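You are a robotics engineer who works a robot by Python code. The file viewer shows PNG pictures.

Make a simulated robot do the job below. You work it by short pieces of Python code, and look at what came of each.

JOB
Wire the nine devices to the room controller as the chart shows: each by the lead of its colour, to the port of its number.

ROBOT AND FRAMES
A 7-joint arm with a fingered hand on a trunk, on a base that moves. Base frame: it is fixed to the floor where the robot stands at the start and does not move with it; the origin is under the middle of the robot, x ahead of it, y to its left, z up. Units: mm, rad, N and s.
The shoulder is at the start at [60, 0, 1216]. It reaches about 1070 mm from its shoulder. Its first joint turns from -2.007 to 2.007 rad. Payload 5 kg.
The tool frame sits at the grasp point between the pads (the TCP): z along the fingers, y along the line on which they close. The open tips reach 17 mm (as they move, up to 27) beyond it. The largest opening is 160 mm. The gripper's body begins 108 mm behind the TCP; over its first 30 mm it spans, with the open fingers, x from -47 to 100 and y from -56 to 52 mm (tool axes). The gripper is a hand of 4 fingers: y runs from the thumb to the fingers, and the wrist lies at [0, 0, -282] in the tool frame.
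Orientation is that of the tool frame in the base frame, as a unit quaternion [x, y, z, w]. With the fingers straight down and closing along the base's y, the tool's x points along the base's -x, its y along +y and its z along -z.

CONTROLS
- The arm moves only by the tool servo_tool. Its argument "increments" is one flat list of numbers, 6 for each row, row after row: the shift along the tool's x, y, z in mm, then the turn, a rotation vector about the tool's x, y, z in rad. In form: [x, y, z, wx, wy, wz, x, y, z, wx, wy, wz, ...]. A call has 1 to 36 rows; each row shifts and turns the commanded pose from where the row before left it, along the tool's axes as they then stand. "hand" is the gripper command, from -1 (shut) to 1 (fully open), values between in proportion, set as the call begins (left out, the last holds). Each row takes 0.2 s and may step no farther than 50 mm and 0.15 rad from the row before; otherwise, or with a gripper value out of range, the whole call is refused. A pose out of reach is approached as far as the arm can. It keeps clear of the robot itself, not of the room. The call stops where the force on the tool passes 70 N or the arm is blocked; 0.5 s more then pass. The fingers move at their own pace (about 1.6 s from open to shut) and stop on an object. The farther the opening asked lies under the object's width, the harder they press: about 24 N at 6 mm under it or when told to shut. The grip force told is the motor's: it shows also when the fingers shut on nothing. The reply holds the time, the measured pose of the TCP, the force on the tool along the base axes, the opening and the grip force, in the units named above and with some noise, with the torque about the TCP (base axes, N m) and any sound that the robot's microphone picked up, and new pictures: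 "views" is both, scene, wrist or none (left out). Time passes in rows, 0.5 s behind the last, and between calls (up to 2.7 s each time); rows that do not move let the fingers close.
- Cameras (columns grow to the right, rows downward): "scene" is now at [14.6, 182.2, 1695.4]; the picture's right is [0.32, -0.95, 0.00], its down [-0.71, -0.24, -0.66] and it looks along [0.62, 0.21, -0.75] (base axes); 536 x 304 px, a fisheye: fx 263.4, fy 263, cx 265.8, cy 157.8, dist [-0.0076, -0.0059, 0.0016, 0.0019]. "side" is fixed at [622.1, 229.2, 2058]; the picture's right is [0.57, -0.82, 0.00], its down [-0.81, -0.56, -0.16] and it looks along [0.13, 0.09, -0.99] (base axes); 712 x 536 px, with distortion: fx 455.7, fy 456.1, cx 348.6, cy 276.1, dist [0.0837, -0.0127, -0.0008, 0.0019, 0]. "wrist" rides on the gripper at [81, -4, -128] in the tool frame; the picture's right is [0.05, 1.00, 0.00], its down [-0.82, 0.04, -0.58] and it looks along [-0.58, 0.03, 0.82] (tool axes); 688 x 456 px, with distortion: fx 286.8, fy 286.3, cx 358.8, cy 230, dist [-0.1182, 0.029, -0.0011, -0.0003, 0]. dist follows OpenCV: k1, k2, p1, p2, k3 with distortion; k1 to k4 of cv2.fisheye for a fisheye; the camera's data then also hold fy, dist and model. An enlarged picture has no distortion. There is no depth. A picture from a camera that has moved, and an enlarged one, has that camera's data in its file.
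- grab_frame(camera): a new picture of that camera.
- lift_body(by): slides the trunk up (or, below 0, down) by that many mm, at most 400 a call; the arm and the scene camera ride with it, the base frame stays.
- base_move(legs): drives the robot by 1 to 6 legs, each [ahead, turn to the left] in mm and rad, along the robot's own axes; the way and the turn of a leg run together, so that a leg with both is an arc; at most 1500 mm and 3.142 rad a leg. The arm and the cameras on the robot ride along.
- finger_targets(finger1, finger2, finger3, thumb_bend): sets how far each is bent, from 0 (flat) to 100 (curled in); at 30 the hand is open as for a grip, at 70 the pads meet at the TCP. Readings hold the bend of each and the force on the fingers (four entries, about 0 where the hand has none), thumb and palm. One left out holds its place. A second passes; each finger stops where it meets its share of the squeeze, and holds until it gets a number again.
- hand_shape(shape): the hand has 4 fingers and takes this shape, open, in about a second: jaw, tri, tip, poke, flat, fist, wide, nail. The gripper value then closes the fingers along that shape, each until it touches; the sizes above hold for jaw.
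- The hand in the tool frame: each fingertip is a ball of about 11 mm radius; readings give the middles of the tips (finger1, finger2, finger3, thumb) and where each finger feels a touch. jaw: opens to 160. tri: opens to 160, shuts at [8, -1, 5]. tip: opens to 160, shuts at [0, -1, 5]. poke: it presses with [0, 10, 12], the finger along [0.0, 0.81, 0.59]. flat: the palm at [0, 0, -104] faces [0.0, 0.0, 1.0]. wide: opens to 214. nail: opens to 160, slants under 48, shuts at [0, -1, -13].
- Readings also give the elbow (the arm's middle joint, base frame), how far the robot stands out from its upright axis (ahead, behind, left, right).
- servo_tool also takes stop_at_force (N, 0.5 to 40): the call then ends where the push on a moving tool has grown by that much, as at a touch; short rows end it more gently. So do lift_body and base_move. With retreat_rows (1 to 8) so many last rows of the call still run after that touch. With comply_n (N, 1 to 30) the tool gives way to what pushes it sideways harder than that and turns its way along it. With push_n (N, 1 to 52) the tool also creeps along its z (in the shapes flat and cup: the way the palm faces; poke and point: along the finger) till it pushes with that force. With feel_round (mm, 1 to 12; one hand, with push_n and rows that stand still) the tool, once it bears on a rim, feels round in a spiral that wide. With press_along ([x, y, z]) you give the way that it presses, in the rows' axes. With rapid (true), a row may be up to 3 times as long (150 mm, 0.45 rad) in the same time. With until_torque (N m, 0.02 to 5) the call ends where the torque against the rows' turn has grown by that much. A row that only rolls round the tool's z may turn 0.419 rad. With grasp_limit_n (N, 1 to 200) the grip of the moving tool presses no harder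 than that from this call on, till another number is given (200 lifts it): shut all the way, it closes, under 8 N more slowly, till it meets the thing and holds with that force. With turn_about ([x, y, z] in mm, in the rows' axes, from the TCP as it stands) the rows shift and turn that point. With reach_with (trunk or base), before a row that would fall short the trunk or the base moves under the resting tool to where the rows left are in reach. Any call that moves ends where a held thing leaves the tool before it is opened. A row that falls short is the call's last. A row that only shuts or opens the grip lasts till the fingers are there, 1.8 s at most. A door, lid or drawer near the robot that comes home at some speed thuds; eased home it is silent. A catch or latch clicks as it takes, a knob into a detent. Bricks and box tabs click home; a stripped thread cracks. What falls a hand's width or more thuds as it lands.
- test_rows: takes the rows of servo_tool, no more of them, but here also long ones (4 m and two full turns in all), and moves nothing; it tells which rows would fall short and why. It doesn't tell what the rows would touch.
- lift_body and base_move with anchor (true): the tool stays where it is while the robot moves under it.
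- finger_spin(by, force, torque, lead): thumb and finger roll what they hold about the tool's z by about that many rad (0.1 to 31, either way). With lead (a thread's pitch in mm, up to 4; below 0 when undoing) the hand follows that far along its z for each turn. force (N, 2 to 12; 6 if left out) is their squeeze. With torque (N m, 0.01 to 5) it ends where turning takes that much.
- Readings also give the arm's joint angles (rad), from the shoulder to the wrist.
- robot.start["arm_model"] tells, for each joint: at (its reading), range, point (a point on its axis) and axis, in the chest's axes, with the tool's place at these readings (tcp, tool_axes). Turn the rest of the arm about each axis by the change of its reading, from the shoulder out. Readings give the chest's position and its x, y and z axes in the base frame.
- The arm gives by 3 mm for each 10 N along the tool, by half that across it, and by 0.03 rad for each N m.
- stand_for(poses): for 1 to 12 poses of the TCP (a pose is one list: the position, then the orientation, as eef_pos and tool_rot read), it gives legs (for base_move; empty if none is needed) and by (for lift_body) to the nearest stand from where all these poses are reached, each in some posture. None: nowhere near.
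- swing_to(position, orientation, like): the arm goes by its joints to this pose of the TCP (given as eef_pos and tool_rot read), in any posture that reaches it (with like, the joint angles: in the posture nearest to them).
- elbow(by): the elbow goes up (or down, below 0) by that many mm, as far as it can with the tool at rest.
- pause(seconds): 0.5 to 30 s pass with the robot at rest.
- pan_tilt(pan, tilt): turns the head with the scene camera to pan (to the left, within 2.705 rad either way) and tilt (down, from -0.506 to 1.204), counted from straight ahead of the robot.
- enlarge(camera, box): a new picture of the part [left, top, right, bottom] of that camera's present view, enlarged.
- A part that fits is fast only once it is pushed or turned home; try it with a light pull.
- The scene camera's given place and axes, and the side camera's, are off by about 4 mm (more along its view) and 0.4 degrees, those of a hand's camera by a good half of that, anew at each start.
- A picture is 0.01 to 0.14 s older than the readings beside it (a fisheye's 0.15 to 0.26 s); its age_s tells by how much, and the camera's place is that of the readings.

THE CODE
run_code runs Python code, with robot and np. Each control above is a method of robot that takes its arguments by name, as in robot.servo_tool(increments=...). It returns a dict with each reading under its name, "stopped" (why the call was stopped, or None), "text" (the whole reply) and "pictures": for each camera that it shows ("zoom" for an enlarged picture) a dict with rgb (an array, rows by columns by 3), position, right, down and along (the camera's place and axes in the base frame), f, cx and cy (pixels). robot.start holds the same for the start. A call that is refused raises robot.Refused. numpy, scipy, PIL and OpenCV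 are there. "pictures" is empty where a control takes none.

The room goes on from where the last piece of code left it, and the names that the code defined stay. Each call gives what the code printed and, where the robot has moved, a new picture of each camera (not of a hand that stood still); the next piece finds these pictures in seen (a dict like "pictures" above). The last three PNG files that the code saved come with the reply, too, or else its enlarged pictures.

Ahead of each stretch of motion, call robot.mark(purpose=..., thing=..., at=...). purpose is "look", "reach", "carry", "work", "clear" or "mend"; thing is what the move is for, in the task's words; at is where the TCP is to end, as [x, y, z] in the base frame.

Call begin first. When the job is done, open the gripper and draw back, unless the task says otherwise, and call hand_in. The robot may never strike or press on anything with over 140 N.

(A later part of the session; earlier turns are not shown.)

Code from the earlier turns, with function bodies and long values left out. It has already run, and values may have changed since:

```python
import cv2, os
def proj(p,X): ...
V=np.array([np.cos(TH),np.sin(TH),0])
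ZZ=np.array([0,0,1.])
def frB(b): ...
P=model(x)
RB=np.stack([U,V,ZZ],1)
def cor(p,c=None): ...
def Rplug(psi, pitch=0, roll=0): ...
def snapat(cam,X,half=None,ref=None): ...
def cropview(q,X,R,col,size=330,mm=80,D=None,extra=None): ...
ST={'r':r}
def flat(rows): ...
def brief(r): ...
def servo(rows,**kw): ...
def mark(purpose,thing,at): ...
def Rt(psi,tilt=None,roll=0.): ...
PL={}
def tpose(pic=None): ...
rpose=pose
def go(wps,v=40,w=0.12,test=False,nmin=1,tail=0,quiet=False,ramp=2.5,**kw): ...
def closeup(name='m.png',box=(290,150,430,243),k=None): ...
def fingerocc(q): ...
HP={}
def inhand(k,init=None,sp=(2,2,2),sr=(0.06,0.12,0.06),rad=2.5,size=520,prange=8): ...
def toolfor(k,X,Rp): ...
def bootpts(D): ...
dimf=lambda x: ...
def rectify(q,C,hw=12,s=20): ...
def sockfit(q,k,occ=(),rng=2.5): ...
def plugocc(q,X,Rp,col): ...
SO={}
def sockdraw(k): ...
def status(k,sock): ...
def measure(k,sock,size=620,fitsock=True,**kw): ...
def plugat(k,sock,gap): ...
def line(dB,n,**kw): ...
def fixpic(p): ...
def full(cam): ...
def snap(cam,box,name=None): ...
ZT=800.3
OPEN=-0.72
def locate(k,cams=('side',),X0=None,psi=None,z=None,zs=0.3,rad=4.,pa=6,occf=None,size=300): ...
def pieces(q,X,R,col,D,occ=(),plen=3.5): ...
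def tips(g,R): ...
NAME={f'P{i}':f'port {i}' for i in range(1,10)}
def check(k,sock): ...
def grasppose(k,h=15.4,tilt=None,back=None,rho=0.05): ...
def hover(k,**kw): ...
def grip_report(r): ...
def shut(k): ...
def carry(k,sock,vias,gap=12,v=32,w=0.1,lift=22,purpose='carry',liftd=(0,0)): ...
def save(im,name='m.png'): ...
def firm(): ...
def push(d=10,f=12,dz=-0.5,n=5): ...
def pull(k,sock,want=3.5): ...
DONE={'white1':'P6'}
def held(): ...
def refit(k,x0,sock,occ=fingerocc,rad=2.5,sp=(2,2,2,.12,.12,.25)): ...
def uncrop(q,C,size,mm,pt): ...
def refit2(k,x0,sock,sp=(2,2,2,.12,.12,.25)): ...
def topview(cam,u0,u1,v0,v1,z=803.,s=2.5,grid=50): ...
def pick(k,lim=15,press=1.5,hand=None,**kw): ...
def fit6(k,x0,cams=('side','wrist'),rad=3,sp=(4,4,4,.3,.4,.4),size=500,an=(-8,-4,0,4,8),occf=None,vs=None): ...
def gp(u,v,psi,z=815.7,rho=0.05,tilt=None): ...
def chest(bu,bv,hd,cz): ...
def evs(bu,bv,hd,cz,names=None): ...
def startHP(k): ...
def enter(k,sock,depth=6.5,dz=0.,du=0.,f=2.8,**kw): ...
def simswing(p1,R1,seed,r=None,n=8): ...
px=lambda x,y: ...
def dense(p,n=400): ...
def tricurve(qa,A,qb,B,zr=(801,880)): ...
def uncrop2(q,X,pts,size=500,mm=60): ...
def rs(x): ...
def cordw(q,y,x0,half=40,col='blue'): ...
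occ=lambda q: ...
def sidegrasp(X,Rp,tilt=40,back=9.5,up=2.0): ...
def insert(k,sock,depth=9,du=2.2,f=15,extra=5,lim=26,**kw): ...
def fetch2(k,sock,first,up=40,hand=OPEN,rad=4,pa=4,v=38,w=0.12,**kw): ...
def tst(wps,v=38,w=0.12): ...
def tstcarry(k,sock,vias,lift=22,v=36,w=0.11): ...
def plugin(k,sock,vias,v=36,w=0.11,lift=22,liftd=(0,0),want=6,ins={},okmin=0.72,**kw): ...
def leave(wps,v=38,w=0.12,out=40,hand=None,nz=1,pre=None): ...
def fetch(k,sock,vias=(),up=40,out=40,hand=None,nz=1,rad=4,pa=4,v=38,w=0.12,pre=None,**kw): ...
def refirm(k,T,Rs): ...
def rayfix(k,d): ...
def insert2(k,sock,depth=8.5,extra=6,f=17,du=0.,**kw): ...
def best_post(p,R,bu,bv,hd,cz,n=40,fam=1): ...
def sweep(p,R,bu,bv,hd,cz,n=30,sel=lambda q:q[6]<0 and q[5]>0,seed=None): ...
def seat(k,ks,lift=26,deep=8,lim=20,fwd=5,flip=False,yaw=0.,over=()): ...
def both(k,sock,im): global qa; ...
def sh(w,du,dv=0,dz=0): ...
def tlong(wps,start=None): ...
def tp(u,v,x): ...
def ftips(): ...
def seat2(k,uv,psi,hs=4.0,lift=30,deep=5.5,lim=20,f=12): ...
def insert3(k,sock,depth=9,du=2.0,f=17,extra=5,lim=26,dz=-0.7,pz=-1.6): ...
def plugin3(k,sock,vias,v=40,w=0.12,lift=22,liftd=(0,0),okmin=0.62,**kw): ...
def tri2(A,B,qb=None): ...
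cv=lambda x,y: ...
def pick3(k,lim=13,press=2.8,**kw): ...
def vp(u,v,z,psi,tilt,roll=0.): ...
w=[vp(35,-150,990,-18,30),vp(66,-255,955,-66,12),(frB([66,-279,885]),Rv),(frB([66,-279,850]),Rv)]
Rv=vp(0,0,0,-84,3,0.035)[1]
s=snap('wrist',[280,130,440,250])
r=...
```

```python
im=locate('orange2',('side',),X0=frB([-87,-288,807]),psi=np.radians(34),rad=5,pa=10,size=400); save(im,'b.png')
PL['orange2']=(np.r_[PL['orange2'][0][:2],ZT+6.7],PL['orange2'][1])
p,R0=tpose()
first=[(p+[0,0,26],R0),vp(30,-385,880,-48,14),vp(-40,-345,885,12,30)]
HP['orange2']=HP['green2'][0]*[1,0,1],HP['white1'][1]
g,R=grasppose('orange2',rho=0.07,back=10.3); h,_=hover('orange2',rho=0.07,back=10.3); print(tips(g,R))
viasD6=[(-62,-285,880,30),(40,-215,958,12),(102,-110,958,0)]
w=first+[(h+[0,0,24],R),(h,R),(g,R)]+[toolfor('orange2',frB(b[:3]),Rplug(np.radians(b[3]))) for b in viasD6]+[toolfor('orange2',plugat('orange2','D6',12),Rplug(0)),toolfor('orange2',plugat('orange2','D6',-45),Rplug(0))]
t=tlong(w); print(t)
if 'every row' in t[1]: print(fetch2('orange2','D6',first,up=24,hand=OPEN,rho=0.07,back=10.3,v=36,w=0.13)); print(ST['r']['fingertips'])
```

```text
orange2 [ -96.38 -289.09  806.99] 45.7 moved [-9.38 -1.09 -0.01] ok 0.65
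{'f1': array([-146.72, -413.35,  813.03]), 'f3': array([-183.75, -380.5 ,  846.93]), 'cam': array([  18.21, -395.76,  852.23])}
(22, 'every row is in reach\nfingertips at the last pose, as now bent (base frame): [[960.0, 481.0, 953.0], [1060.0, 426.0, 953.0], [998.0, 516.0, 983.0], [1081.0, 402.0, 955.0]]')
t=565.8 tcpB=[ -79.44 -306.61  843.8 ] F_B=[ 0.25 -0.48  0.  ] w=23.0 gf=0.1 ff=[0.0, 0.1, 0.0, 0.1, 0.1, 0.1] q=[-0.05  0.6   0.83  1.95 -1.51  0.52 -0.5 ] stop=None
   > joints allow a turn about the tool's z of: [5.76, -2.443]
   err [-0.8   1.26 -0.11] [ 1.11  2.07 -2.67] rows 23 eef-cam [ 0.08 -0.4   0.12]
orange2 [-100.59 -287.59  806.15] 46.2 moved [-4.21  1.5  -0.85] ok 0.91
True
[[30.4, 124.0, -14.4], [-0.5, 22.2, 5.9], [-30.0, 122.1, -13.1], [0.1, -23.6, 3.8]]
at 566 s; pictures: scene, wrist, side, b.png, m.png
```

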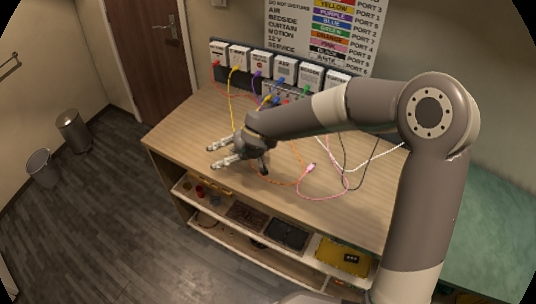

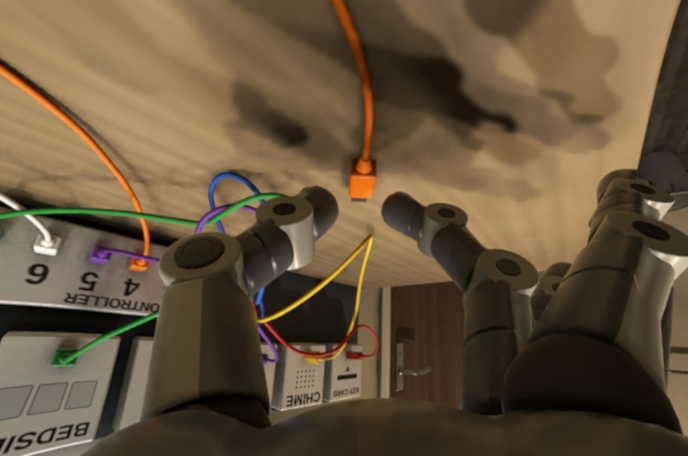

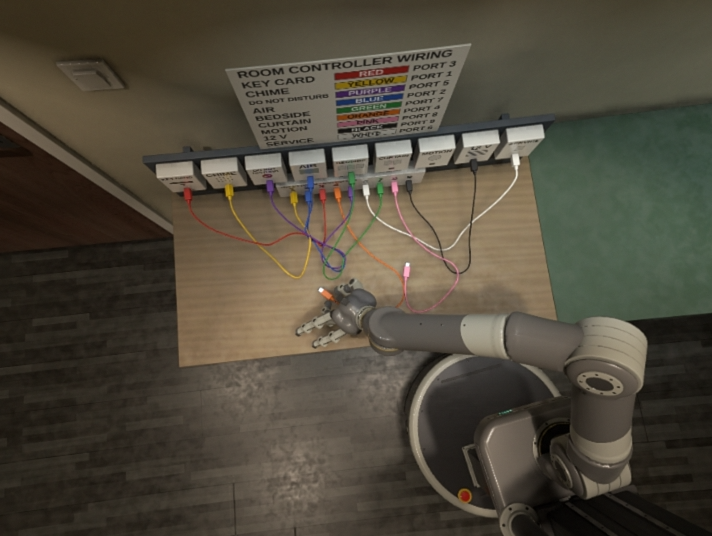

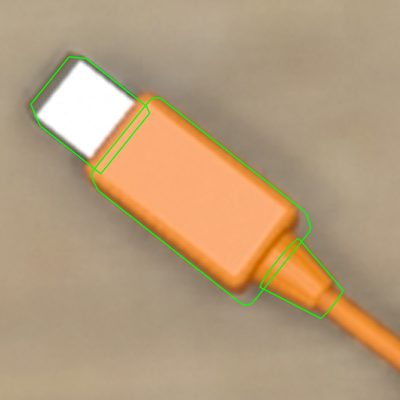

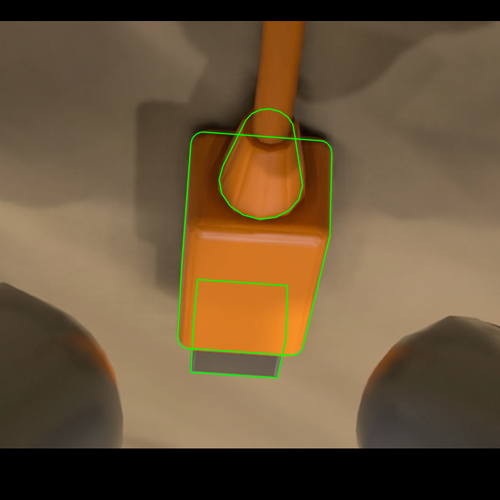

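```python
im=pick3('orange2',rho=0.07,back=10.0); save(im,'b.png')
```

```text
t=567.7 tcpB=[ -89.68 -297.05  819.3 ] F_B=[-0.43  1.03  3.3 ] w=23.4 gf=0.0 ff=[0.0, 0.6, 0.1, 0.0, 2.0, 0.1] q=[-0.08  0.67  0.8   1.92 -1.6   0.51 -0.45] stop=None
   > touch: [-, [5.9, 19.8, 18.8], -, [8.7, -27.0, 19.2]]
   > joints allow a turn about the tool's z of: [3.491, -2.443]
   err [0.88 1.31 2.61] [-0.49  4.74  6.25] rows 9 eef-cam [ 0.02  0.16 -0.15]
t=568.6 tcpB=[ -88.16 -297.44  818.  ] F_B=[ 0.66 -0.31  2.2 ] w=131.6 gf=3.2 ff=[0.0, 2.5, 0.1, 0.0, 4.4, 0.0] q=[-0.09  0.67  0.8   1.92 -1.6   0.51 -0.45] stop=None
   > mean force: [0.48, 0.68, 1.85]
   > touch: [-, [0.6, 9.8, 5.9], -, [3.5, -12.3, 11.4]]
[[30.4, 124.0, -14.4], [0.3, 18.0, 5.0], [-30.0, 122.1, -13.1], [0.1, -18.2, 3.3]] [2.0, 67.0, 2.0, 66.0]
   contact below ball centres [0.8, 8.7]
orange2 in hand [-4.56 -0.32 16.53] d [-0.59 -0.52  1.08] [-0.41 -0.2  -0.63] ok 0.77 sd [0.77 0.11 0.33] [0.49 0.21 0.25] | B [ -97.78 -288.42  807.24] yaw,pitch,roll [45.6   0.2  -0.41]
at 569 s; pictures: scene, wrist, side, b.png
```

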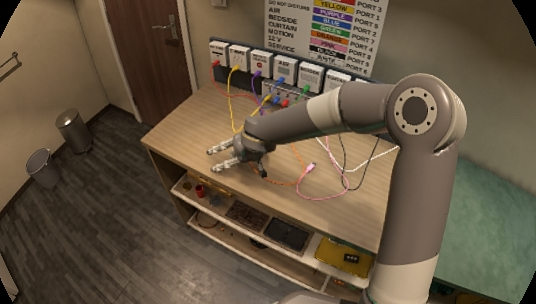

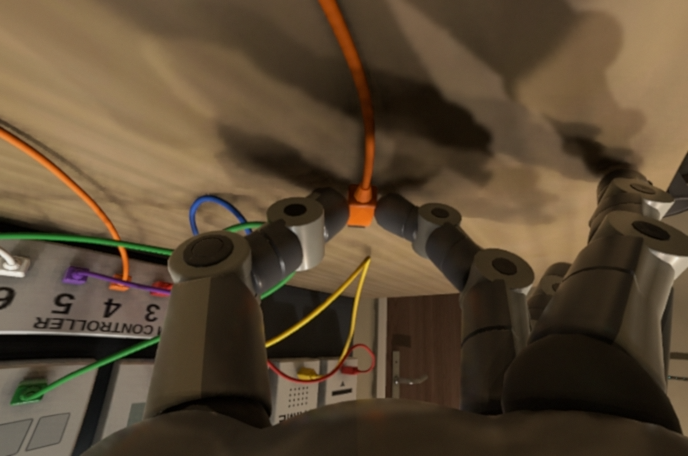

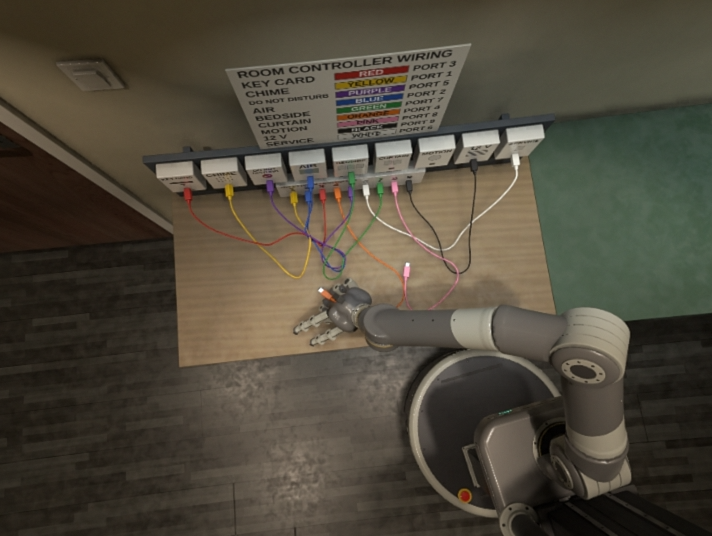

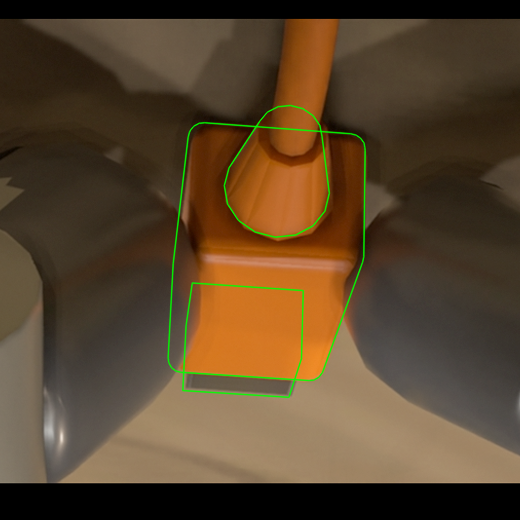

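```python
def insert4(k,sock,depth=9,du=3.6,f=17,extra=4.5,lim=24,dz=-0.7,pz=-1.4):
    H=HP[k]; off=dz*ZZ
    a=toolfor(k,plugat(k,sock,5)+off*0.3,Rplug(0)); b=toolfor(k,plugat(k,sock,-depth)+off,Rplug(0))
    mark('work',f'{k[:-1]} lead into '+NAME[sock],toolfor(k,plugat(k,sock,-14),Rplug(0))[0])
    r=go([a,b],v=3.5,w=0.02,ramp=1.0,stop_at_force=5,tail=1,grasp_limit_n=lim); grip_report(r); y0=np.array(r['fingertips'])[[1,3],1].mean()
    p,R=rpose(); d=RB.T@(p+R@H[0]+(R@H[1])[:,0]*29-SO.get(sock,P[sock])); print('   tip by arm',d)
    if d[1]<5 or not held() or 'left the tool' in str(r['stopped']): save(check(k,sock)); print('NOT ENTERED'); return False
    r=firm(); ft=np.array(r['fingertips']); sh_=ft[[1,3],1].mean()-y0
    if not held() or ft[1,1]-ft[3,1]<27.5: print('GRIP SLIPPED',ft); save(check(k,sock)); return False
    p,R=rpose(); d2=RB.T@(p+R@H[0]+(R@H[1])[:,0]*29-SO.get(sock,P[sock])); print('   pinch shift',sh_,d2)
    tot=np.array([np.clip(sh_-d2[0]+1.8,0,6),min(11,14-d2[1]+extra),np.clip(pz-d2[2],-3,-0.5)])
    W=np.array([[.45,.08,.3],[.25,.23,.25],[.1,.23,.15],[.1,.23,.15],[.1,.23,.15]])
    r=servo([np.r_[R.T@(RB@(tot*a)),0,0,0] for a in W],stop_at_force=f); brief(r); grip_report(r); print(r['fingertips'])
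    ok='heard' in r['text']
    if ok: print(pull(k,sock,want=6.5)); DONE[k]=sock
    save(check(k,sock)); return ok
def plugin4(k,sock,vias,v=40,w=0.12,lift=22,liftd=(0,0),okmin=0.6,**kw):
    im=carry(k,sock,vias,v=v,w=w,lift=lift,liftd=liftd); save(im,'a.png')
    if im is None or min(ST['r']['finger forces'][1],ST['r']['finger forces'][4])<1.5: print('LOST'); return False
    if ST['ok']<okmin or np.any(np.abs(ST['e'])>[8,12,12]) or sock not in SO: print('CHECK',ST['ok'],ST['e']); return False
    return insert4(k,sock,**kw)
r=robot.finger_targets(finger2=76,thumb_bend=75); ST['r']=r; brief(r); ft=np.array(r['fingertips']); print(ft); grip_report(r)
h=HP['orange2'][0].copy(); h[1]=ft[[1,3],1].mean()-0.2; HP['orange2']=(h,HP['orange2'][1])
viasD6=[(-70,-295,882,38),(42,-225,962,12),(102,-110,958,0)]
if 3<r['finger forces'][1]<8.5 and ft[1,1]-ft[3,1]>33.5: print(plugin4('orange2','D6',viasD6,v=46,w=0.135,lift=20))
```

```text
t=569.5 tcpB=[ -87.74 -297.41  818.5 ] F_B=[1.74 0.48 4.1 ] w=130.0 gf=8.2 ff=[0.1, 6.1, 0.1, 0.0, 9.6, 0.1] q=[-0.09  0.67  0.8   1.92 -1.6   0.51 -0.45] stop=None
   > mean force: [1.34, 0.25, 2.59]
   > touch: [-, [2.2, 9.7, 5.1], -, [2.8, -10.2, 9.5]]
[[ 30.4 124.  -14.4]
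 [  0.3  18.    5. ]
 [-30.  122.1 -13.1]
 [  0.2 -16.3   2.9]]
   contact below ball centres [1.0, 7.0]
t=572.6 tcpB=[104.46 -54.13 954.8 ] F_B=[-0.77 -0.12  0.  ] w=129.9 gf=6.2 ff=[0.0, 6.1, 0.0, 0.0, 5.8, 0.1] q=[ 0.12  0.64  0.74  1.48 -1.29  0.99 -0.71] stop=None
   > touch: [-, [0.4, 9.9, 4.6], -, [0.8, -6.0, 6.0]]
   > joints allow a turn about the tool's z of: [3.84, -2.269]
   err [-0.84  0.48 -0.67] [-2.29 -0.18 -0.07] rows 13 eef-cam [ 0.12 -0.19 -0.05]
[[30.4, 124.0, -14.4], [0.3, 18.0, 5.0], [-30.0, 122.1, -13.1], [0.1, -15.5, 4.0]]
   contact below ball centres [-0.3, 2.1]
orange2 in hand [-5.78  1.68 18.55] d [ 2.1   1.13 -0.99] [ 2.1  -0.95  0.17] ok 0.86 sd [0.56 0.1  0.26] [0.47 0.19 0.26] | B [102.01 -38.83 942.73] yaw,pitch,roll [0.15 0.82 2.09]
   socket offset [-0.15 -0.45] 0.78 0.55
   nose tip vs socket (u,v,z) [-1.89 -9.45 -1.83]
t=574.4 tcpB=[105.42 -35.49 955.4 ] F_B=[ 0.21 -2.04  0.4 ] w=129.6 gf=6.5 ff=[0.0, 6.1, 0.1, 0.0, 6.5, 0.1] q=[ 0.08  0.69  0.71  1.38 -1.29  1.07 -0.81] stop=None
   > touch: [-, [0.7, 10.5, 4.8], -, [0.9, -5.7, 6.1]]
   > joints allow a turn about the tool's z of: [5.236, -2.094]
   err [-0.42 -0.41 -1.2 ] [-0.99  0.53  1.4 ] rows 8 eef-cam [ 0.17  0.25 -0.08]
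   contact below ball centres [-0.3, 2.6]
   tip by arm [-0.31  8.82 -2.02]
t=575.3 tcpB=[105.25 -35.07 956.  ] F_B=[ 2.11 -2.76  0.2 ] w=127.9 gf=13.4 ff=[0.1, 12.5, 0.1, 0.0, 13.6, 0.0] q=[ 0.08  0.69  0.71  1.38 -1.29  1.07 -0.81] stop=None
   > mean force: [-1.15, -2.79, 0.25]
   > touch: [-, [0.9, 14.2, 5.7], -, [0.8, -3.2, 6.4]]
   contact below ball centres [-0.8, 3.9]
   pinch shift 2.8 [-0.35  9.26 -1.36]
t=576.8 tcpB=[109.86 -29.01 957.6 ] F_B=[-1.67 -8.48  2.  ] w=127.4 gf=13.1 ff=[0.0, 13.9, 0.0, 0.1, 12.6, 0.1] q=[ 0.09  0.7   0.71  1.36 -1.29  1.07 -0.83] stop=None
   > touch: [-, [0.3, 13.7, 4.9], -, [1.2, -1.9, 5.9]]
   > joints allow a turn about the tool's z of: [5.236, -2.094]
   contact below ball centres [-0.9, 3.7]
[[29.2, 125.2, -14.8], [0.1, 22.4, 5.7], [-30.0, 126.7, -16.6], [-0.3, -12.4, 3.0]]
orange2 in hand [-5.43  4.8  17.78] d [-0.86  3.1   0.31] [-1.97 -0.91 -1.72] ok 0.83 sd [0.46 0.07 0.22] [0.54 0.21 0.22] | B [104.52 -15.14 945.22] yaw,pitch,roll [-1.35  0.71 -1.85]
   nose tip vs socket (u,v,z) [ 1.38 14.23  0.6 ]
False
at 577 s; pictures: scene, wrist, side, a.png, m.png
```

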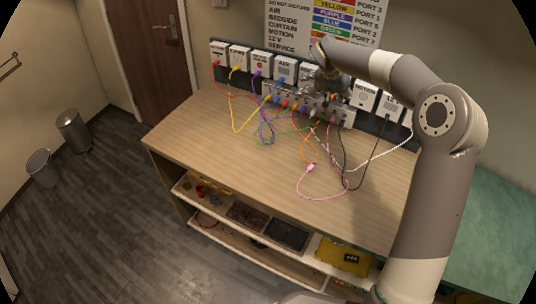

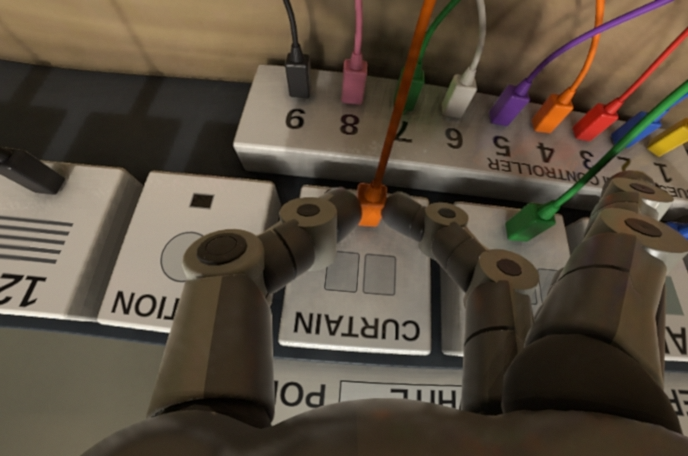

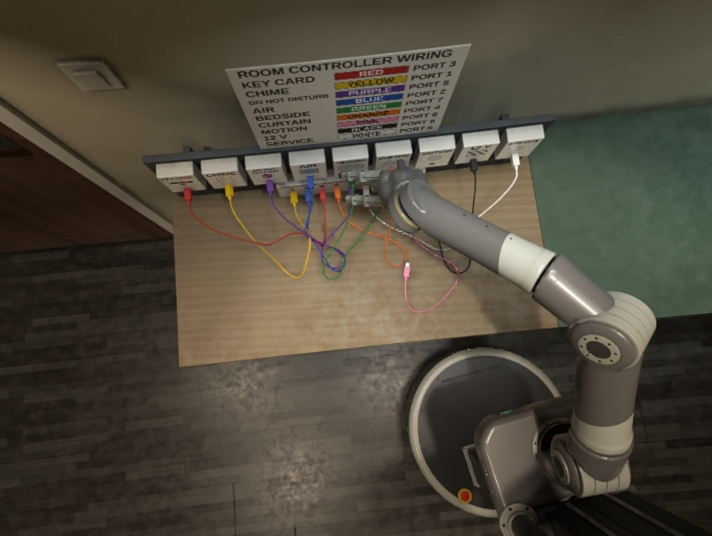

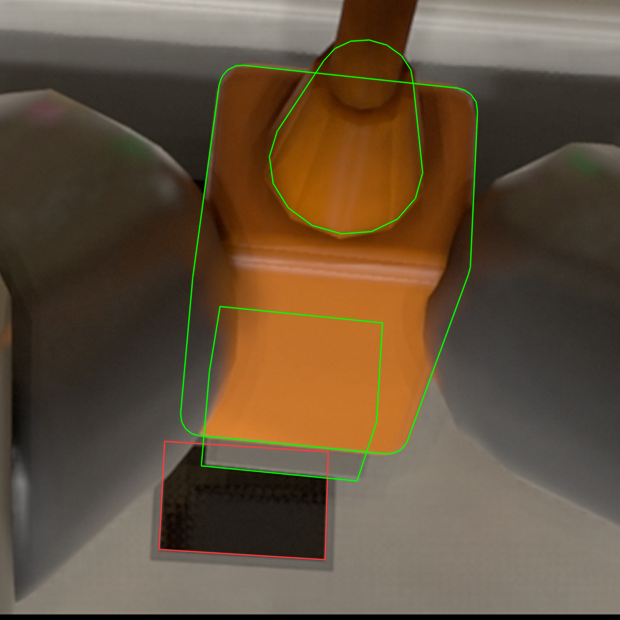

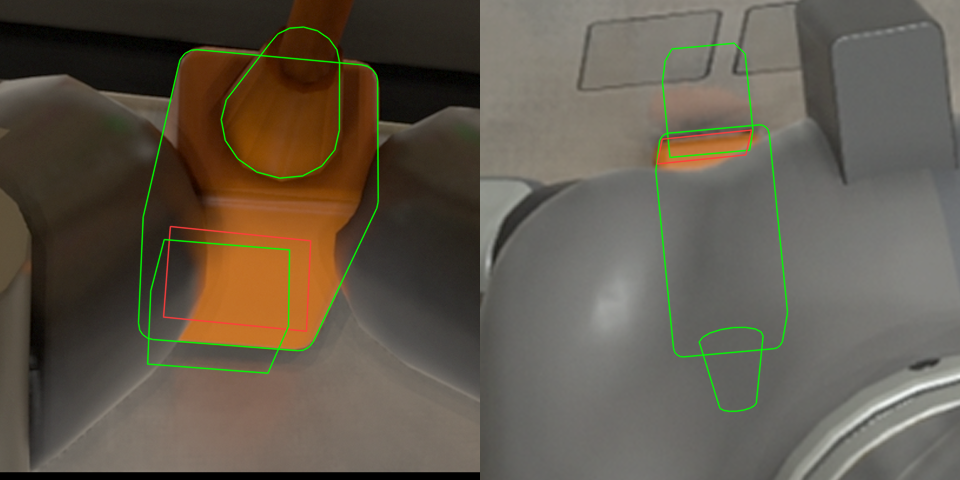

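```python
r=line([0.2,3.2,-0.5],4,stop_at_force=8); grip_report(r); print(r['fingertips'])
if 'heard' in r['text']: print(pull('orange2','D6',want=6.5)); DONE['orange2']='D6'
save(check('orange2','D6'))
```

```text
t=578.0 tcpB=[109.   -27.87 957.7 ] F_B=[ -0.3  -10.87   1.2 ] w=127.4 gf=13.0 ff=[0.1, 13.7, 0.0, 0.0, 12.7, 0.0] q=[ 0.08  0.7   0.71  1.35 -1.28  1.07 -0.84] stop=None
   > touch: [-, [0.7, 13.8, 4.7], -, [1.0, -2.0, 4.3]]
   > joints allow a turn about the tool's z of: [5.236, -2.094]
   contact below ball centres [-1.2, 2.2]
[[29.2, 125.2, -14.8], [0.0, 20.9, 6.2], [-30.0, 126.7, -16.6], [-0.3, -12.4, 3.0]]
orange2 in hand [-4.39  4.81 16.69] d [-1.47 -0.1   0.36] [0.67 0.48 0.23] ok 0.74 sd [0.51 0.1  0.25] [0.66 0.26 0.25] | B [103.79 -15.14 945.77] yaw,pitch,roll [-1.13  0.24 -1.15]
   nose tip vs socket (u,v,z) [ 0.54 14.23  0.91]
at 578 s; pictures: scene, wrist, side, m.png
```

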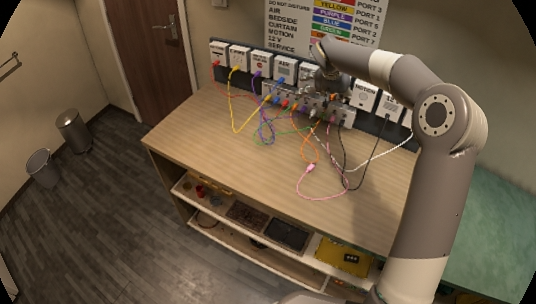

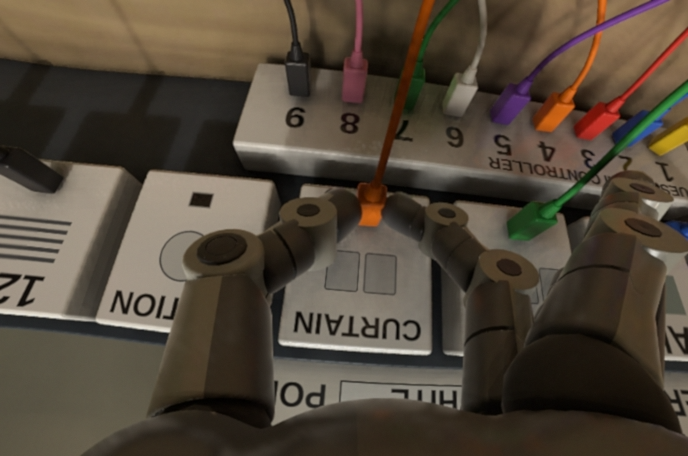

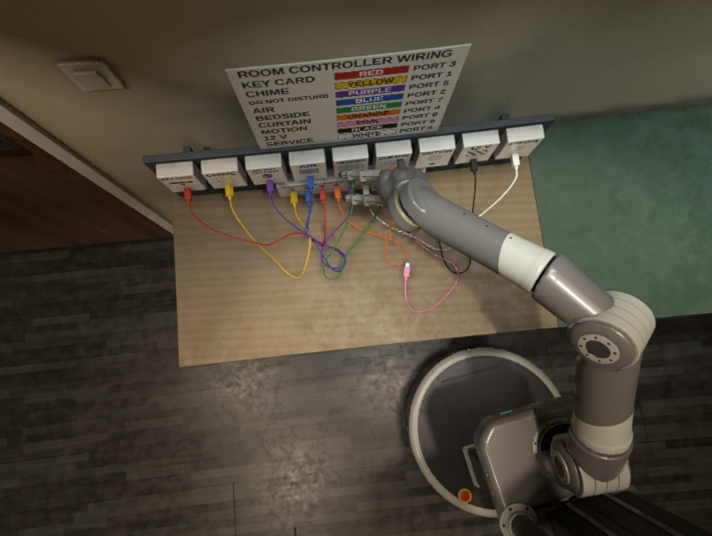

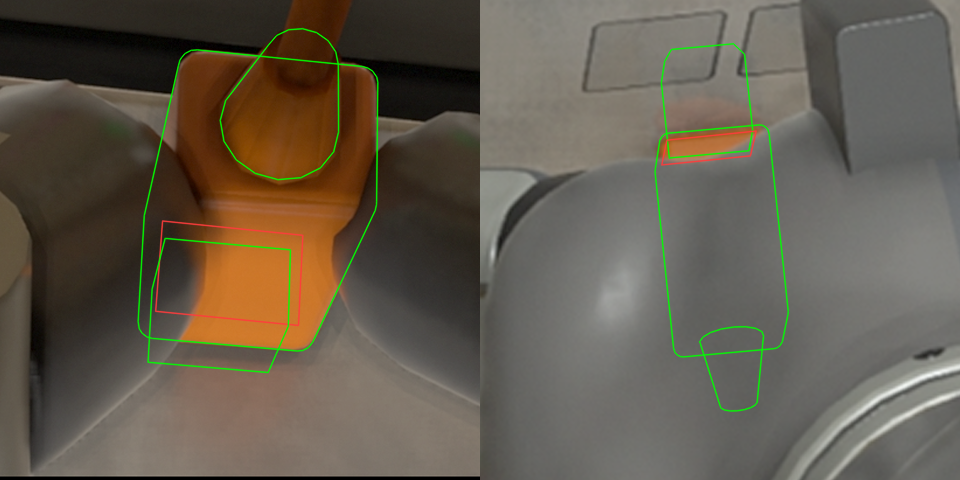

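```python
r=line([0.6,3.5,-0.6],4,stop_at_force=7); grip_report(r); print(r['fingertips'])
if 'heard' in r['text']: print(pull('orange2','D6',want=6.5)); DONE['orange2']='D6'
save(check('orange2','D6'))
```

```text
t=579.1 tcpB=[108.72 -26.96 957.5 ] F_B=[  1.27 -16.07   2.9 ] w=127.0 gf=14.6 ff=[0.0, 14.1, 0.0, 0.0, 15.0, 0.0] q=[ 0.08  0.71  0.71  1.35 -1.28  1.07 -0.85] stop=None
   > touch: [-, [0.4, 14.2, 4.1], -, [2.1, -2.5, 4.4]]
   > joints allow a turn about the tool's z of: [4.014, -2.094]
   contact below ball centres [-1.1, 3.4]
[[29.2, 125.2, -14.8], [-0.3, 21.8, 5.5], [-30.0, 126.7, -16.6], [-0.4, -11.3, 2.4]]
orange2 in hand [-3.99  4.93 16.32] d [-0.54  0.09  0.09] [0.72 0.1  0.71] ok 0.73 sd [0.46 0.09 0.23] [0.58 0.24 0.26] | B [103.57 -15.22 945.66] yaw,pitch,roll [-0.35  0.13 -0.41]
   nose tip vs socket (u,v,z) [-0.08 14.17  0.75]
at 579 s; pictures: scene, wrist, side, m.png
```

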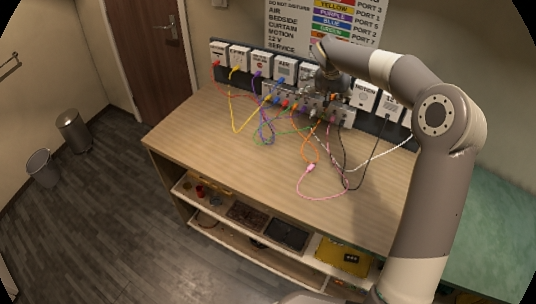

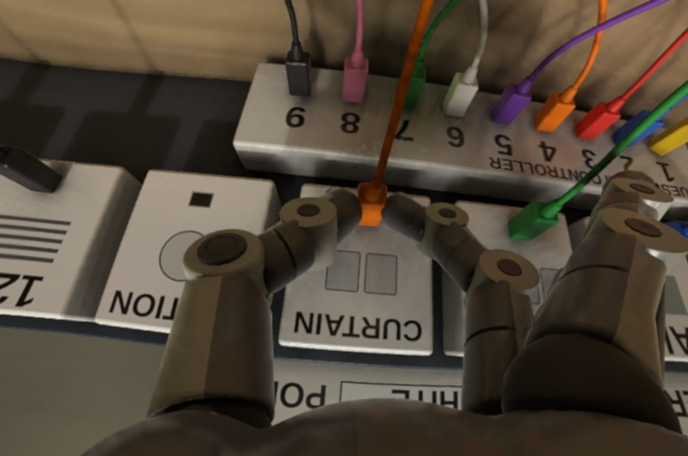

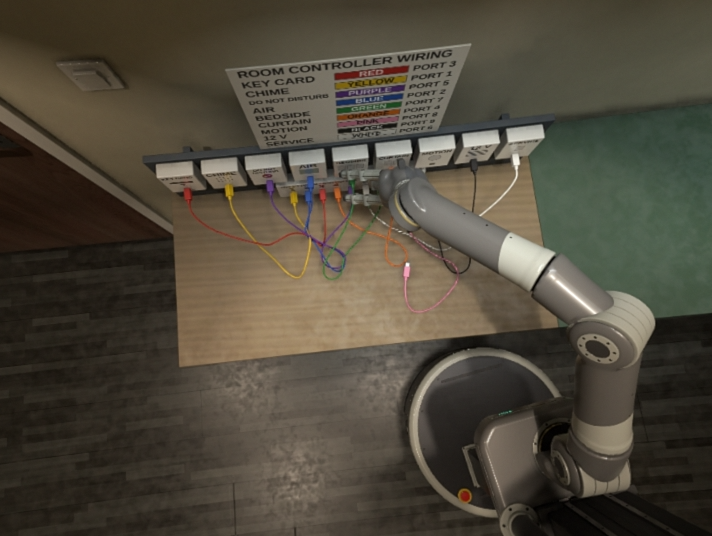

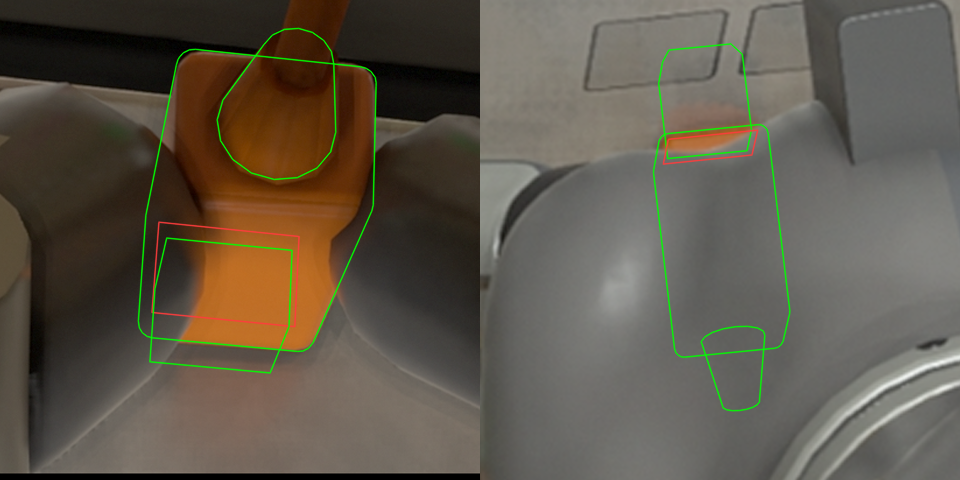

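```python
print(pull('orange2','D6',want=7.5)); save(check('orange2','D6'))
```

```text
t=580.2 tcpB=[110.09 -29.35 956.5 ] F_B=[-2.52  2.59  1.1 ] w=126.8 gf=11.6 ff=[0.0, 14.0, 0.2, 0.0, 10.1, 0.1] q=[ 0.09  0.69  0.71  1.37 -1.29  1.05 -0.82] stop=None
   > mean force: [-0.32, 3.95, 1.5]
   > touch: [-, [-0.8, 14.3, 5.9], -, [1.5, -2.5, 4.3]]
   > joints allow a turn about the tool's z of: [5.236, -2.094]
   PULL 2.3 N, moved -2.4
True
orange2 in hand [-4.56  5.31 15.86] d [0.21 0.41 0.68] [-0.36 -1.4   0.58] ok 0.78 sd [0.5  0.09 0.25] [0.51 0.26 0.24] | B [104.49 -16.97 945.44] yaw,pitch,roll [ 0.19  1.86 -0.84]
   nose tip vs socket (u,v,z) [ 0.56 12.39  1.4 ]
at 580 s; pictures: scene, wrist, side, m.png
```

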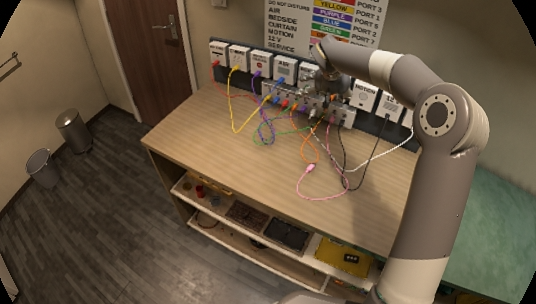

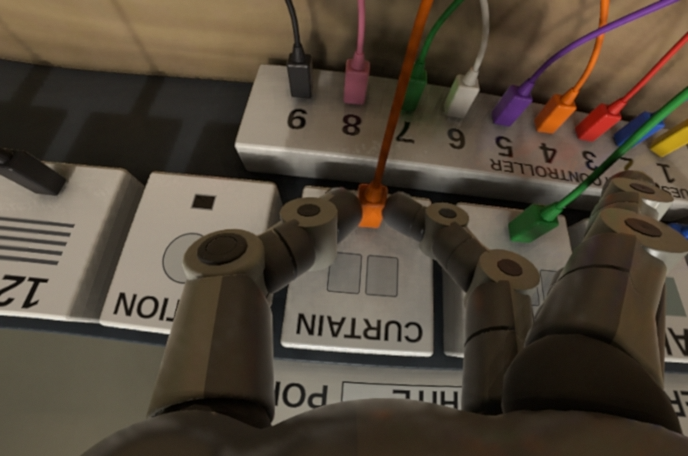

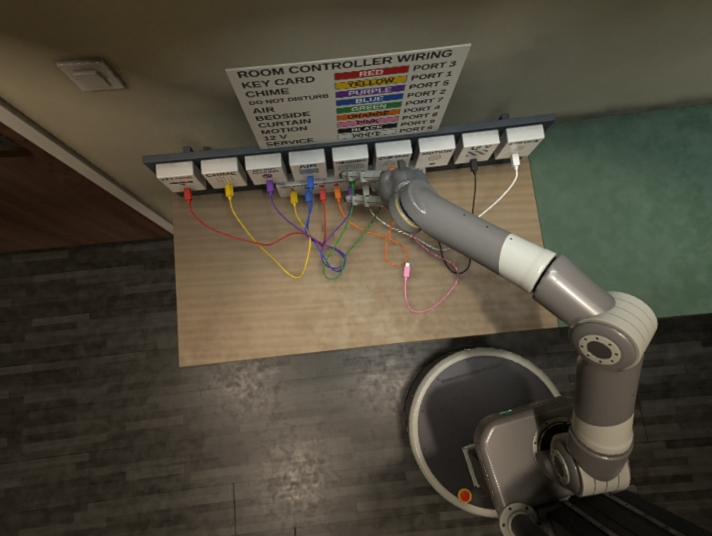

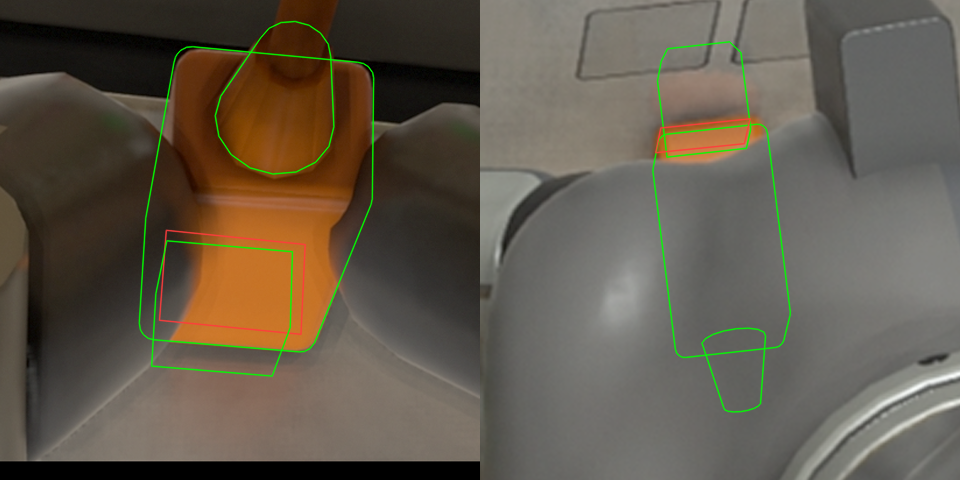

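```python
def sideface(sock,size=420,mm=36):
    q=cor(snapat('side',P[sock],30)); return cropview(q,P[sock]-V*4,None,'x',size=size,mm=mm,extra=sockdraw(sock))
i0=sideface('D6')
print(pull('orange2','D6',want=9.0)); i1=sideface('D6'); save(np.hstack([i0,i1,sideface('D5')]),'a.png')
```

```text
t=581.3 tcpB=[112.51 -30.52 956.3 ] F_B=[-3.06  5.17  1.1 ] w=126.8 gf=11.7 ff=[0.0, 13.3, 0.0, 0.0, 9.7, 0.0] q=[ 0.09  0.69  0.7   1.38 -1.29  1.05 -0.82] stop=None
   > mean force: [2.17, 5.56, 1.23]
   > touch: [-, [0.2, 14.2, 5.3], -, [2.5, -1.7, 5.8]]
   > joints allow a turn about the tool's z of: [5.236, -2.094]
   PULL 5.3 N, moved -1.2
True
at 581 s; pictures: scene, wrist, side, a.png
```

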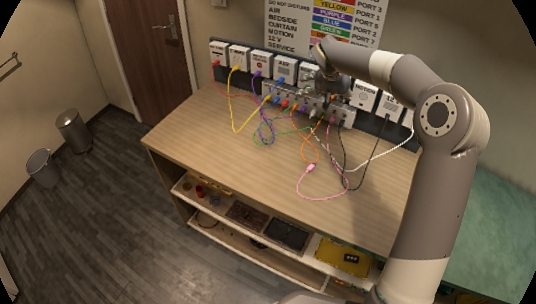

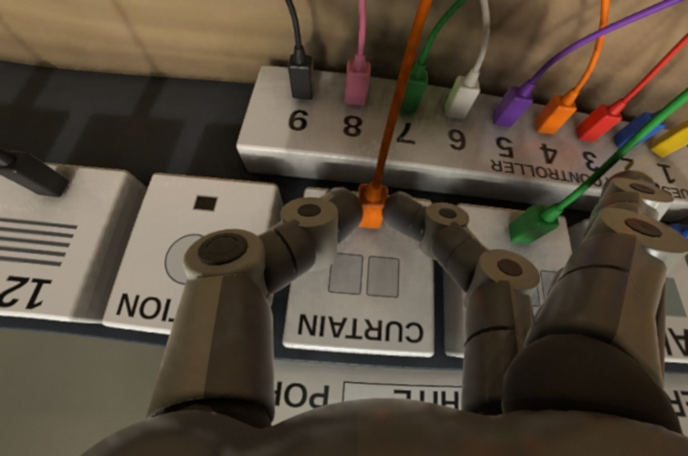

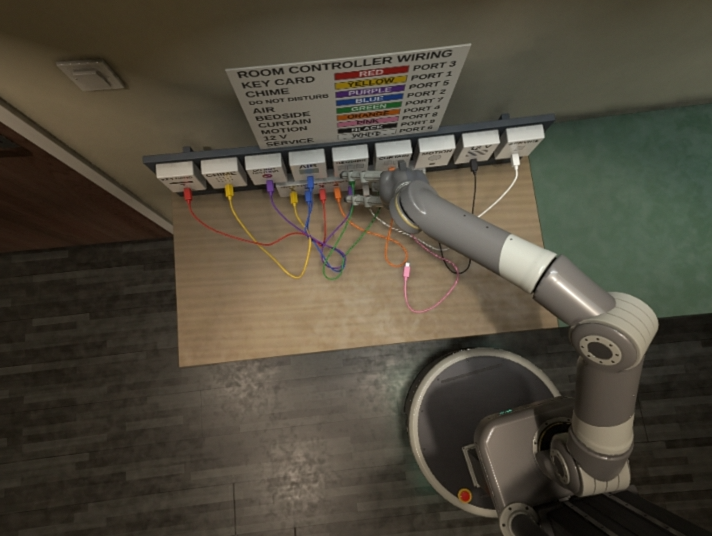

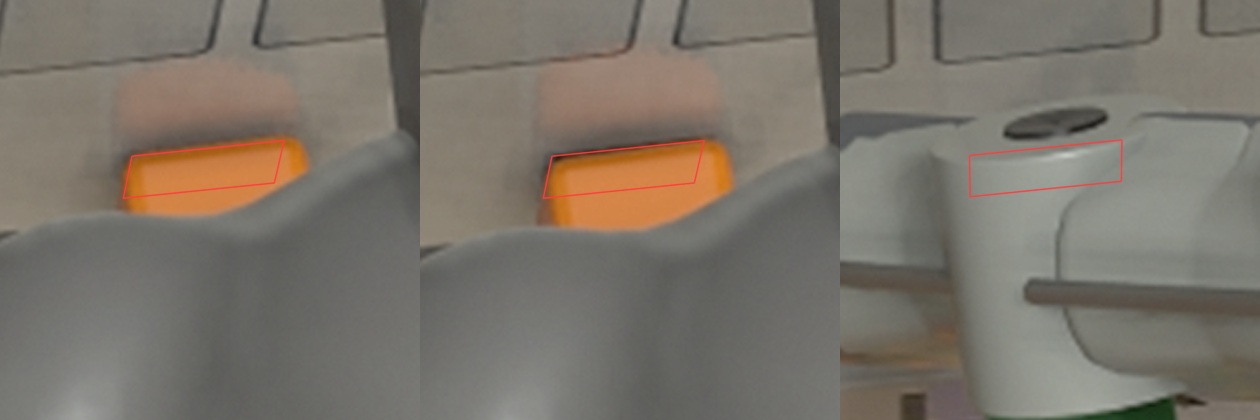

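```python
p,R=rpose(); d=R.T@(RB@np.array([-2.6,-1.0,0.]))/3
r=servo([np.r_[d,0,0,0]]*3+[np.zeros(6)]*3); brief(r); print(RB.T@np.array(r['mean force']))
i2=sideface('D6'); save(np.hstack([i0,i1,i2]),'a.png')
```

```text
t=582.6 tcpB=[108.45 -30.17 954.8 ] F_B=[0.58 5.85 1.5 ] w=126.9 gf=11.7 ff=[0.0, 11.5, 0.1, 0.0, 11.1, 0.0] q=[ 0.08  0.69  0.7   1.38 -1.29  1.06 -0.81] stop=None
   > mean force: [4.85, 4.04, 1.02]
   > touch: [-, [-0.6, 13.8, 6.0], -, [1.7, -1.8, 6.5]]
   > joints allow a turn about the tool's z of: [5.236, -2.094]
[0.13 6.31 1.02]
at 583 s; pictures: scene, wrist, side, a.png
```

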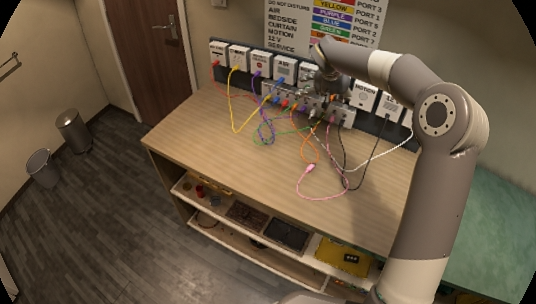

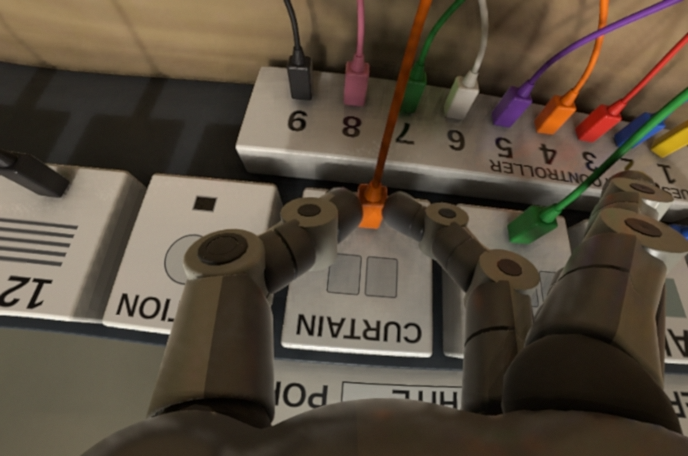

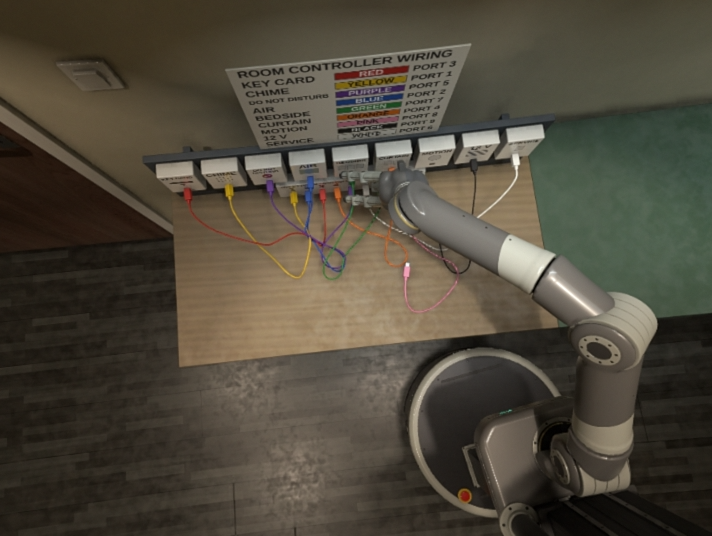

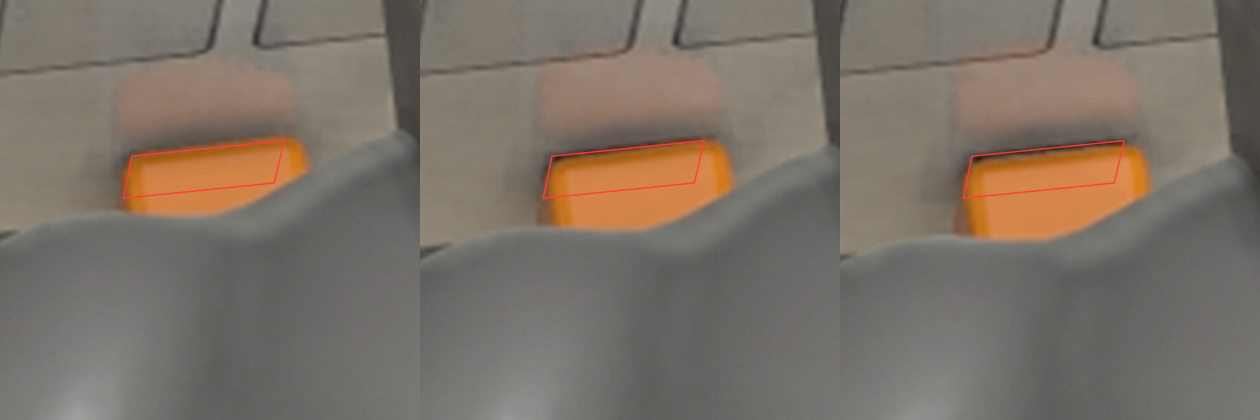

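```python
DONE['orange2']='D6'
im=locate('pink2',('side',),rad=5,pa=8,size=400); save(im,'b.png'); PL['pink2']=(np.r_[PL['pink2'][0][:2],ZT+6.7],PL['pink2'][1])
save(topview('side',-50,330,-400,-80,s=2.6),'c.png')
HP['pink2']=(np.array([-4.5,0,17.3]),HP['white1'][1])
g,R=grasppose('pink2',rho=0.07,back=10.0); h,_=hover('pink2',rho=0.07,back=10.0); print(tips(g,R))
viasD7=[(142,-250,885,-10),(188,-205,955,-2),(207,-110,959,0)]
vs=[gp(118,-185,-4,z=985),gp(124,-270,-12,z=925)]
w=[(rpose()[0]+[0,0,30],rpose()[1])]+vs+[(h+[0,0,24],R),(h,R),(g,R)]+[toolfor('pink2',frB(b[:3]),Rplug(np.radians(b[3]))) for b in viasD7]+[toolfor('pink2',plugat('pink2','D7',12),Rplug(0)),toolfor('pink2',plugat('pink2','D7',-45),Rplug(0))]
print(tlong(w))
```

```text
pink2 [ 128.58 -248.09  806.99] -13.1 moved [-0.22  0.35  0.01] ok 0.89
{'f1': array([  -3.69, -269.3 ,  813.03]), 'f3': array([   5.16, -220.59,  846.93]), 'cam': array([  96.99, -401.12,  852.23])}
(14, 'every row is in reach\nfingertips at the last pose, as now bent (base frame): [[1021.0, 402.0, 953.0], [1119.0, 350.0, 952.0], [1057.0, 437.0, 986.0], [1140.0, 325.0, 955.0]]')
at 583 s; pictures: scene, wrist, side, b.png, c.png
```

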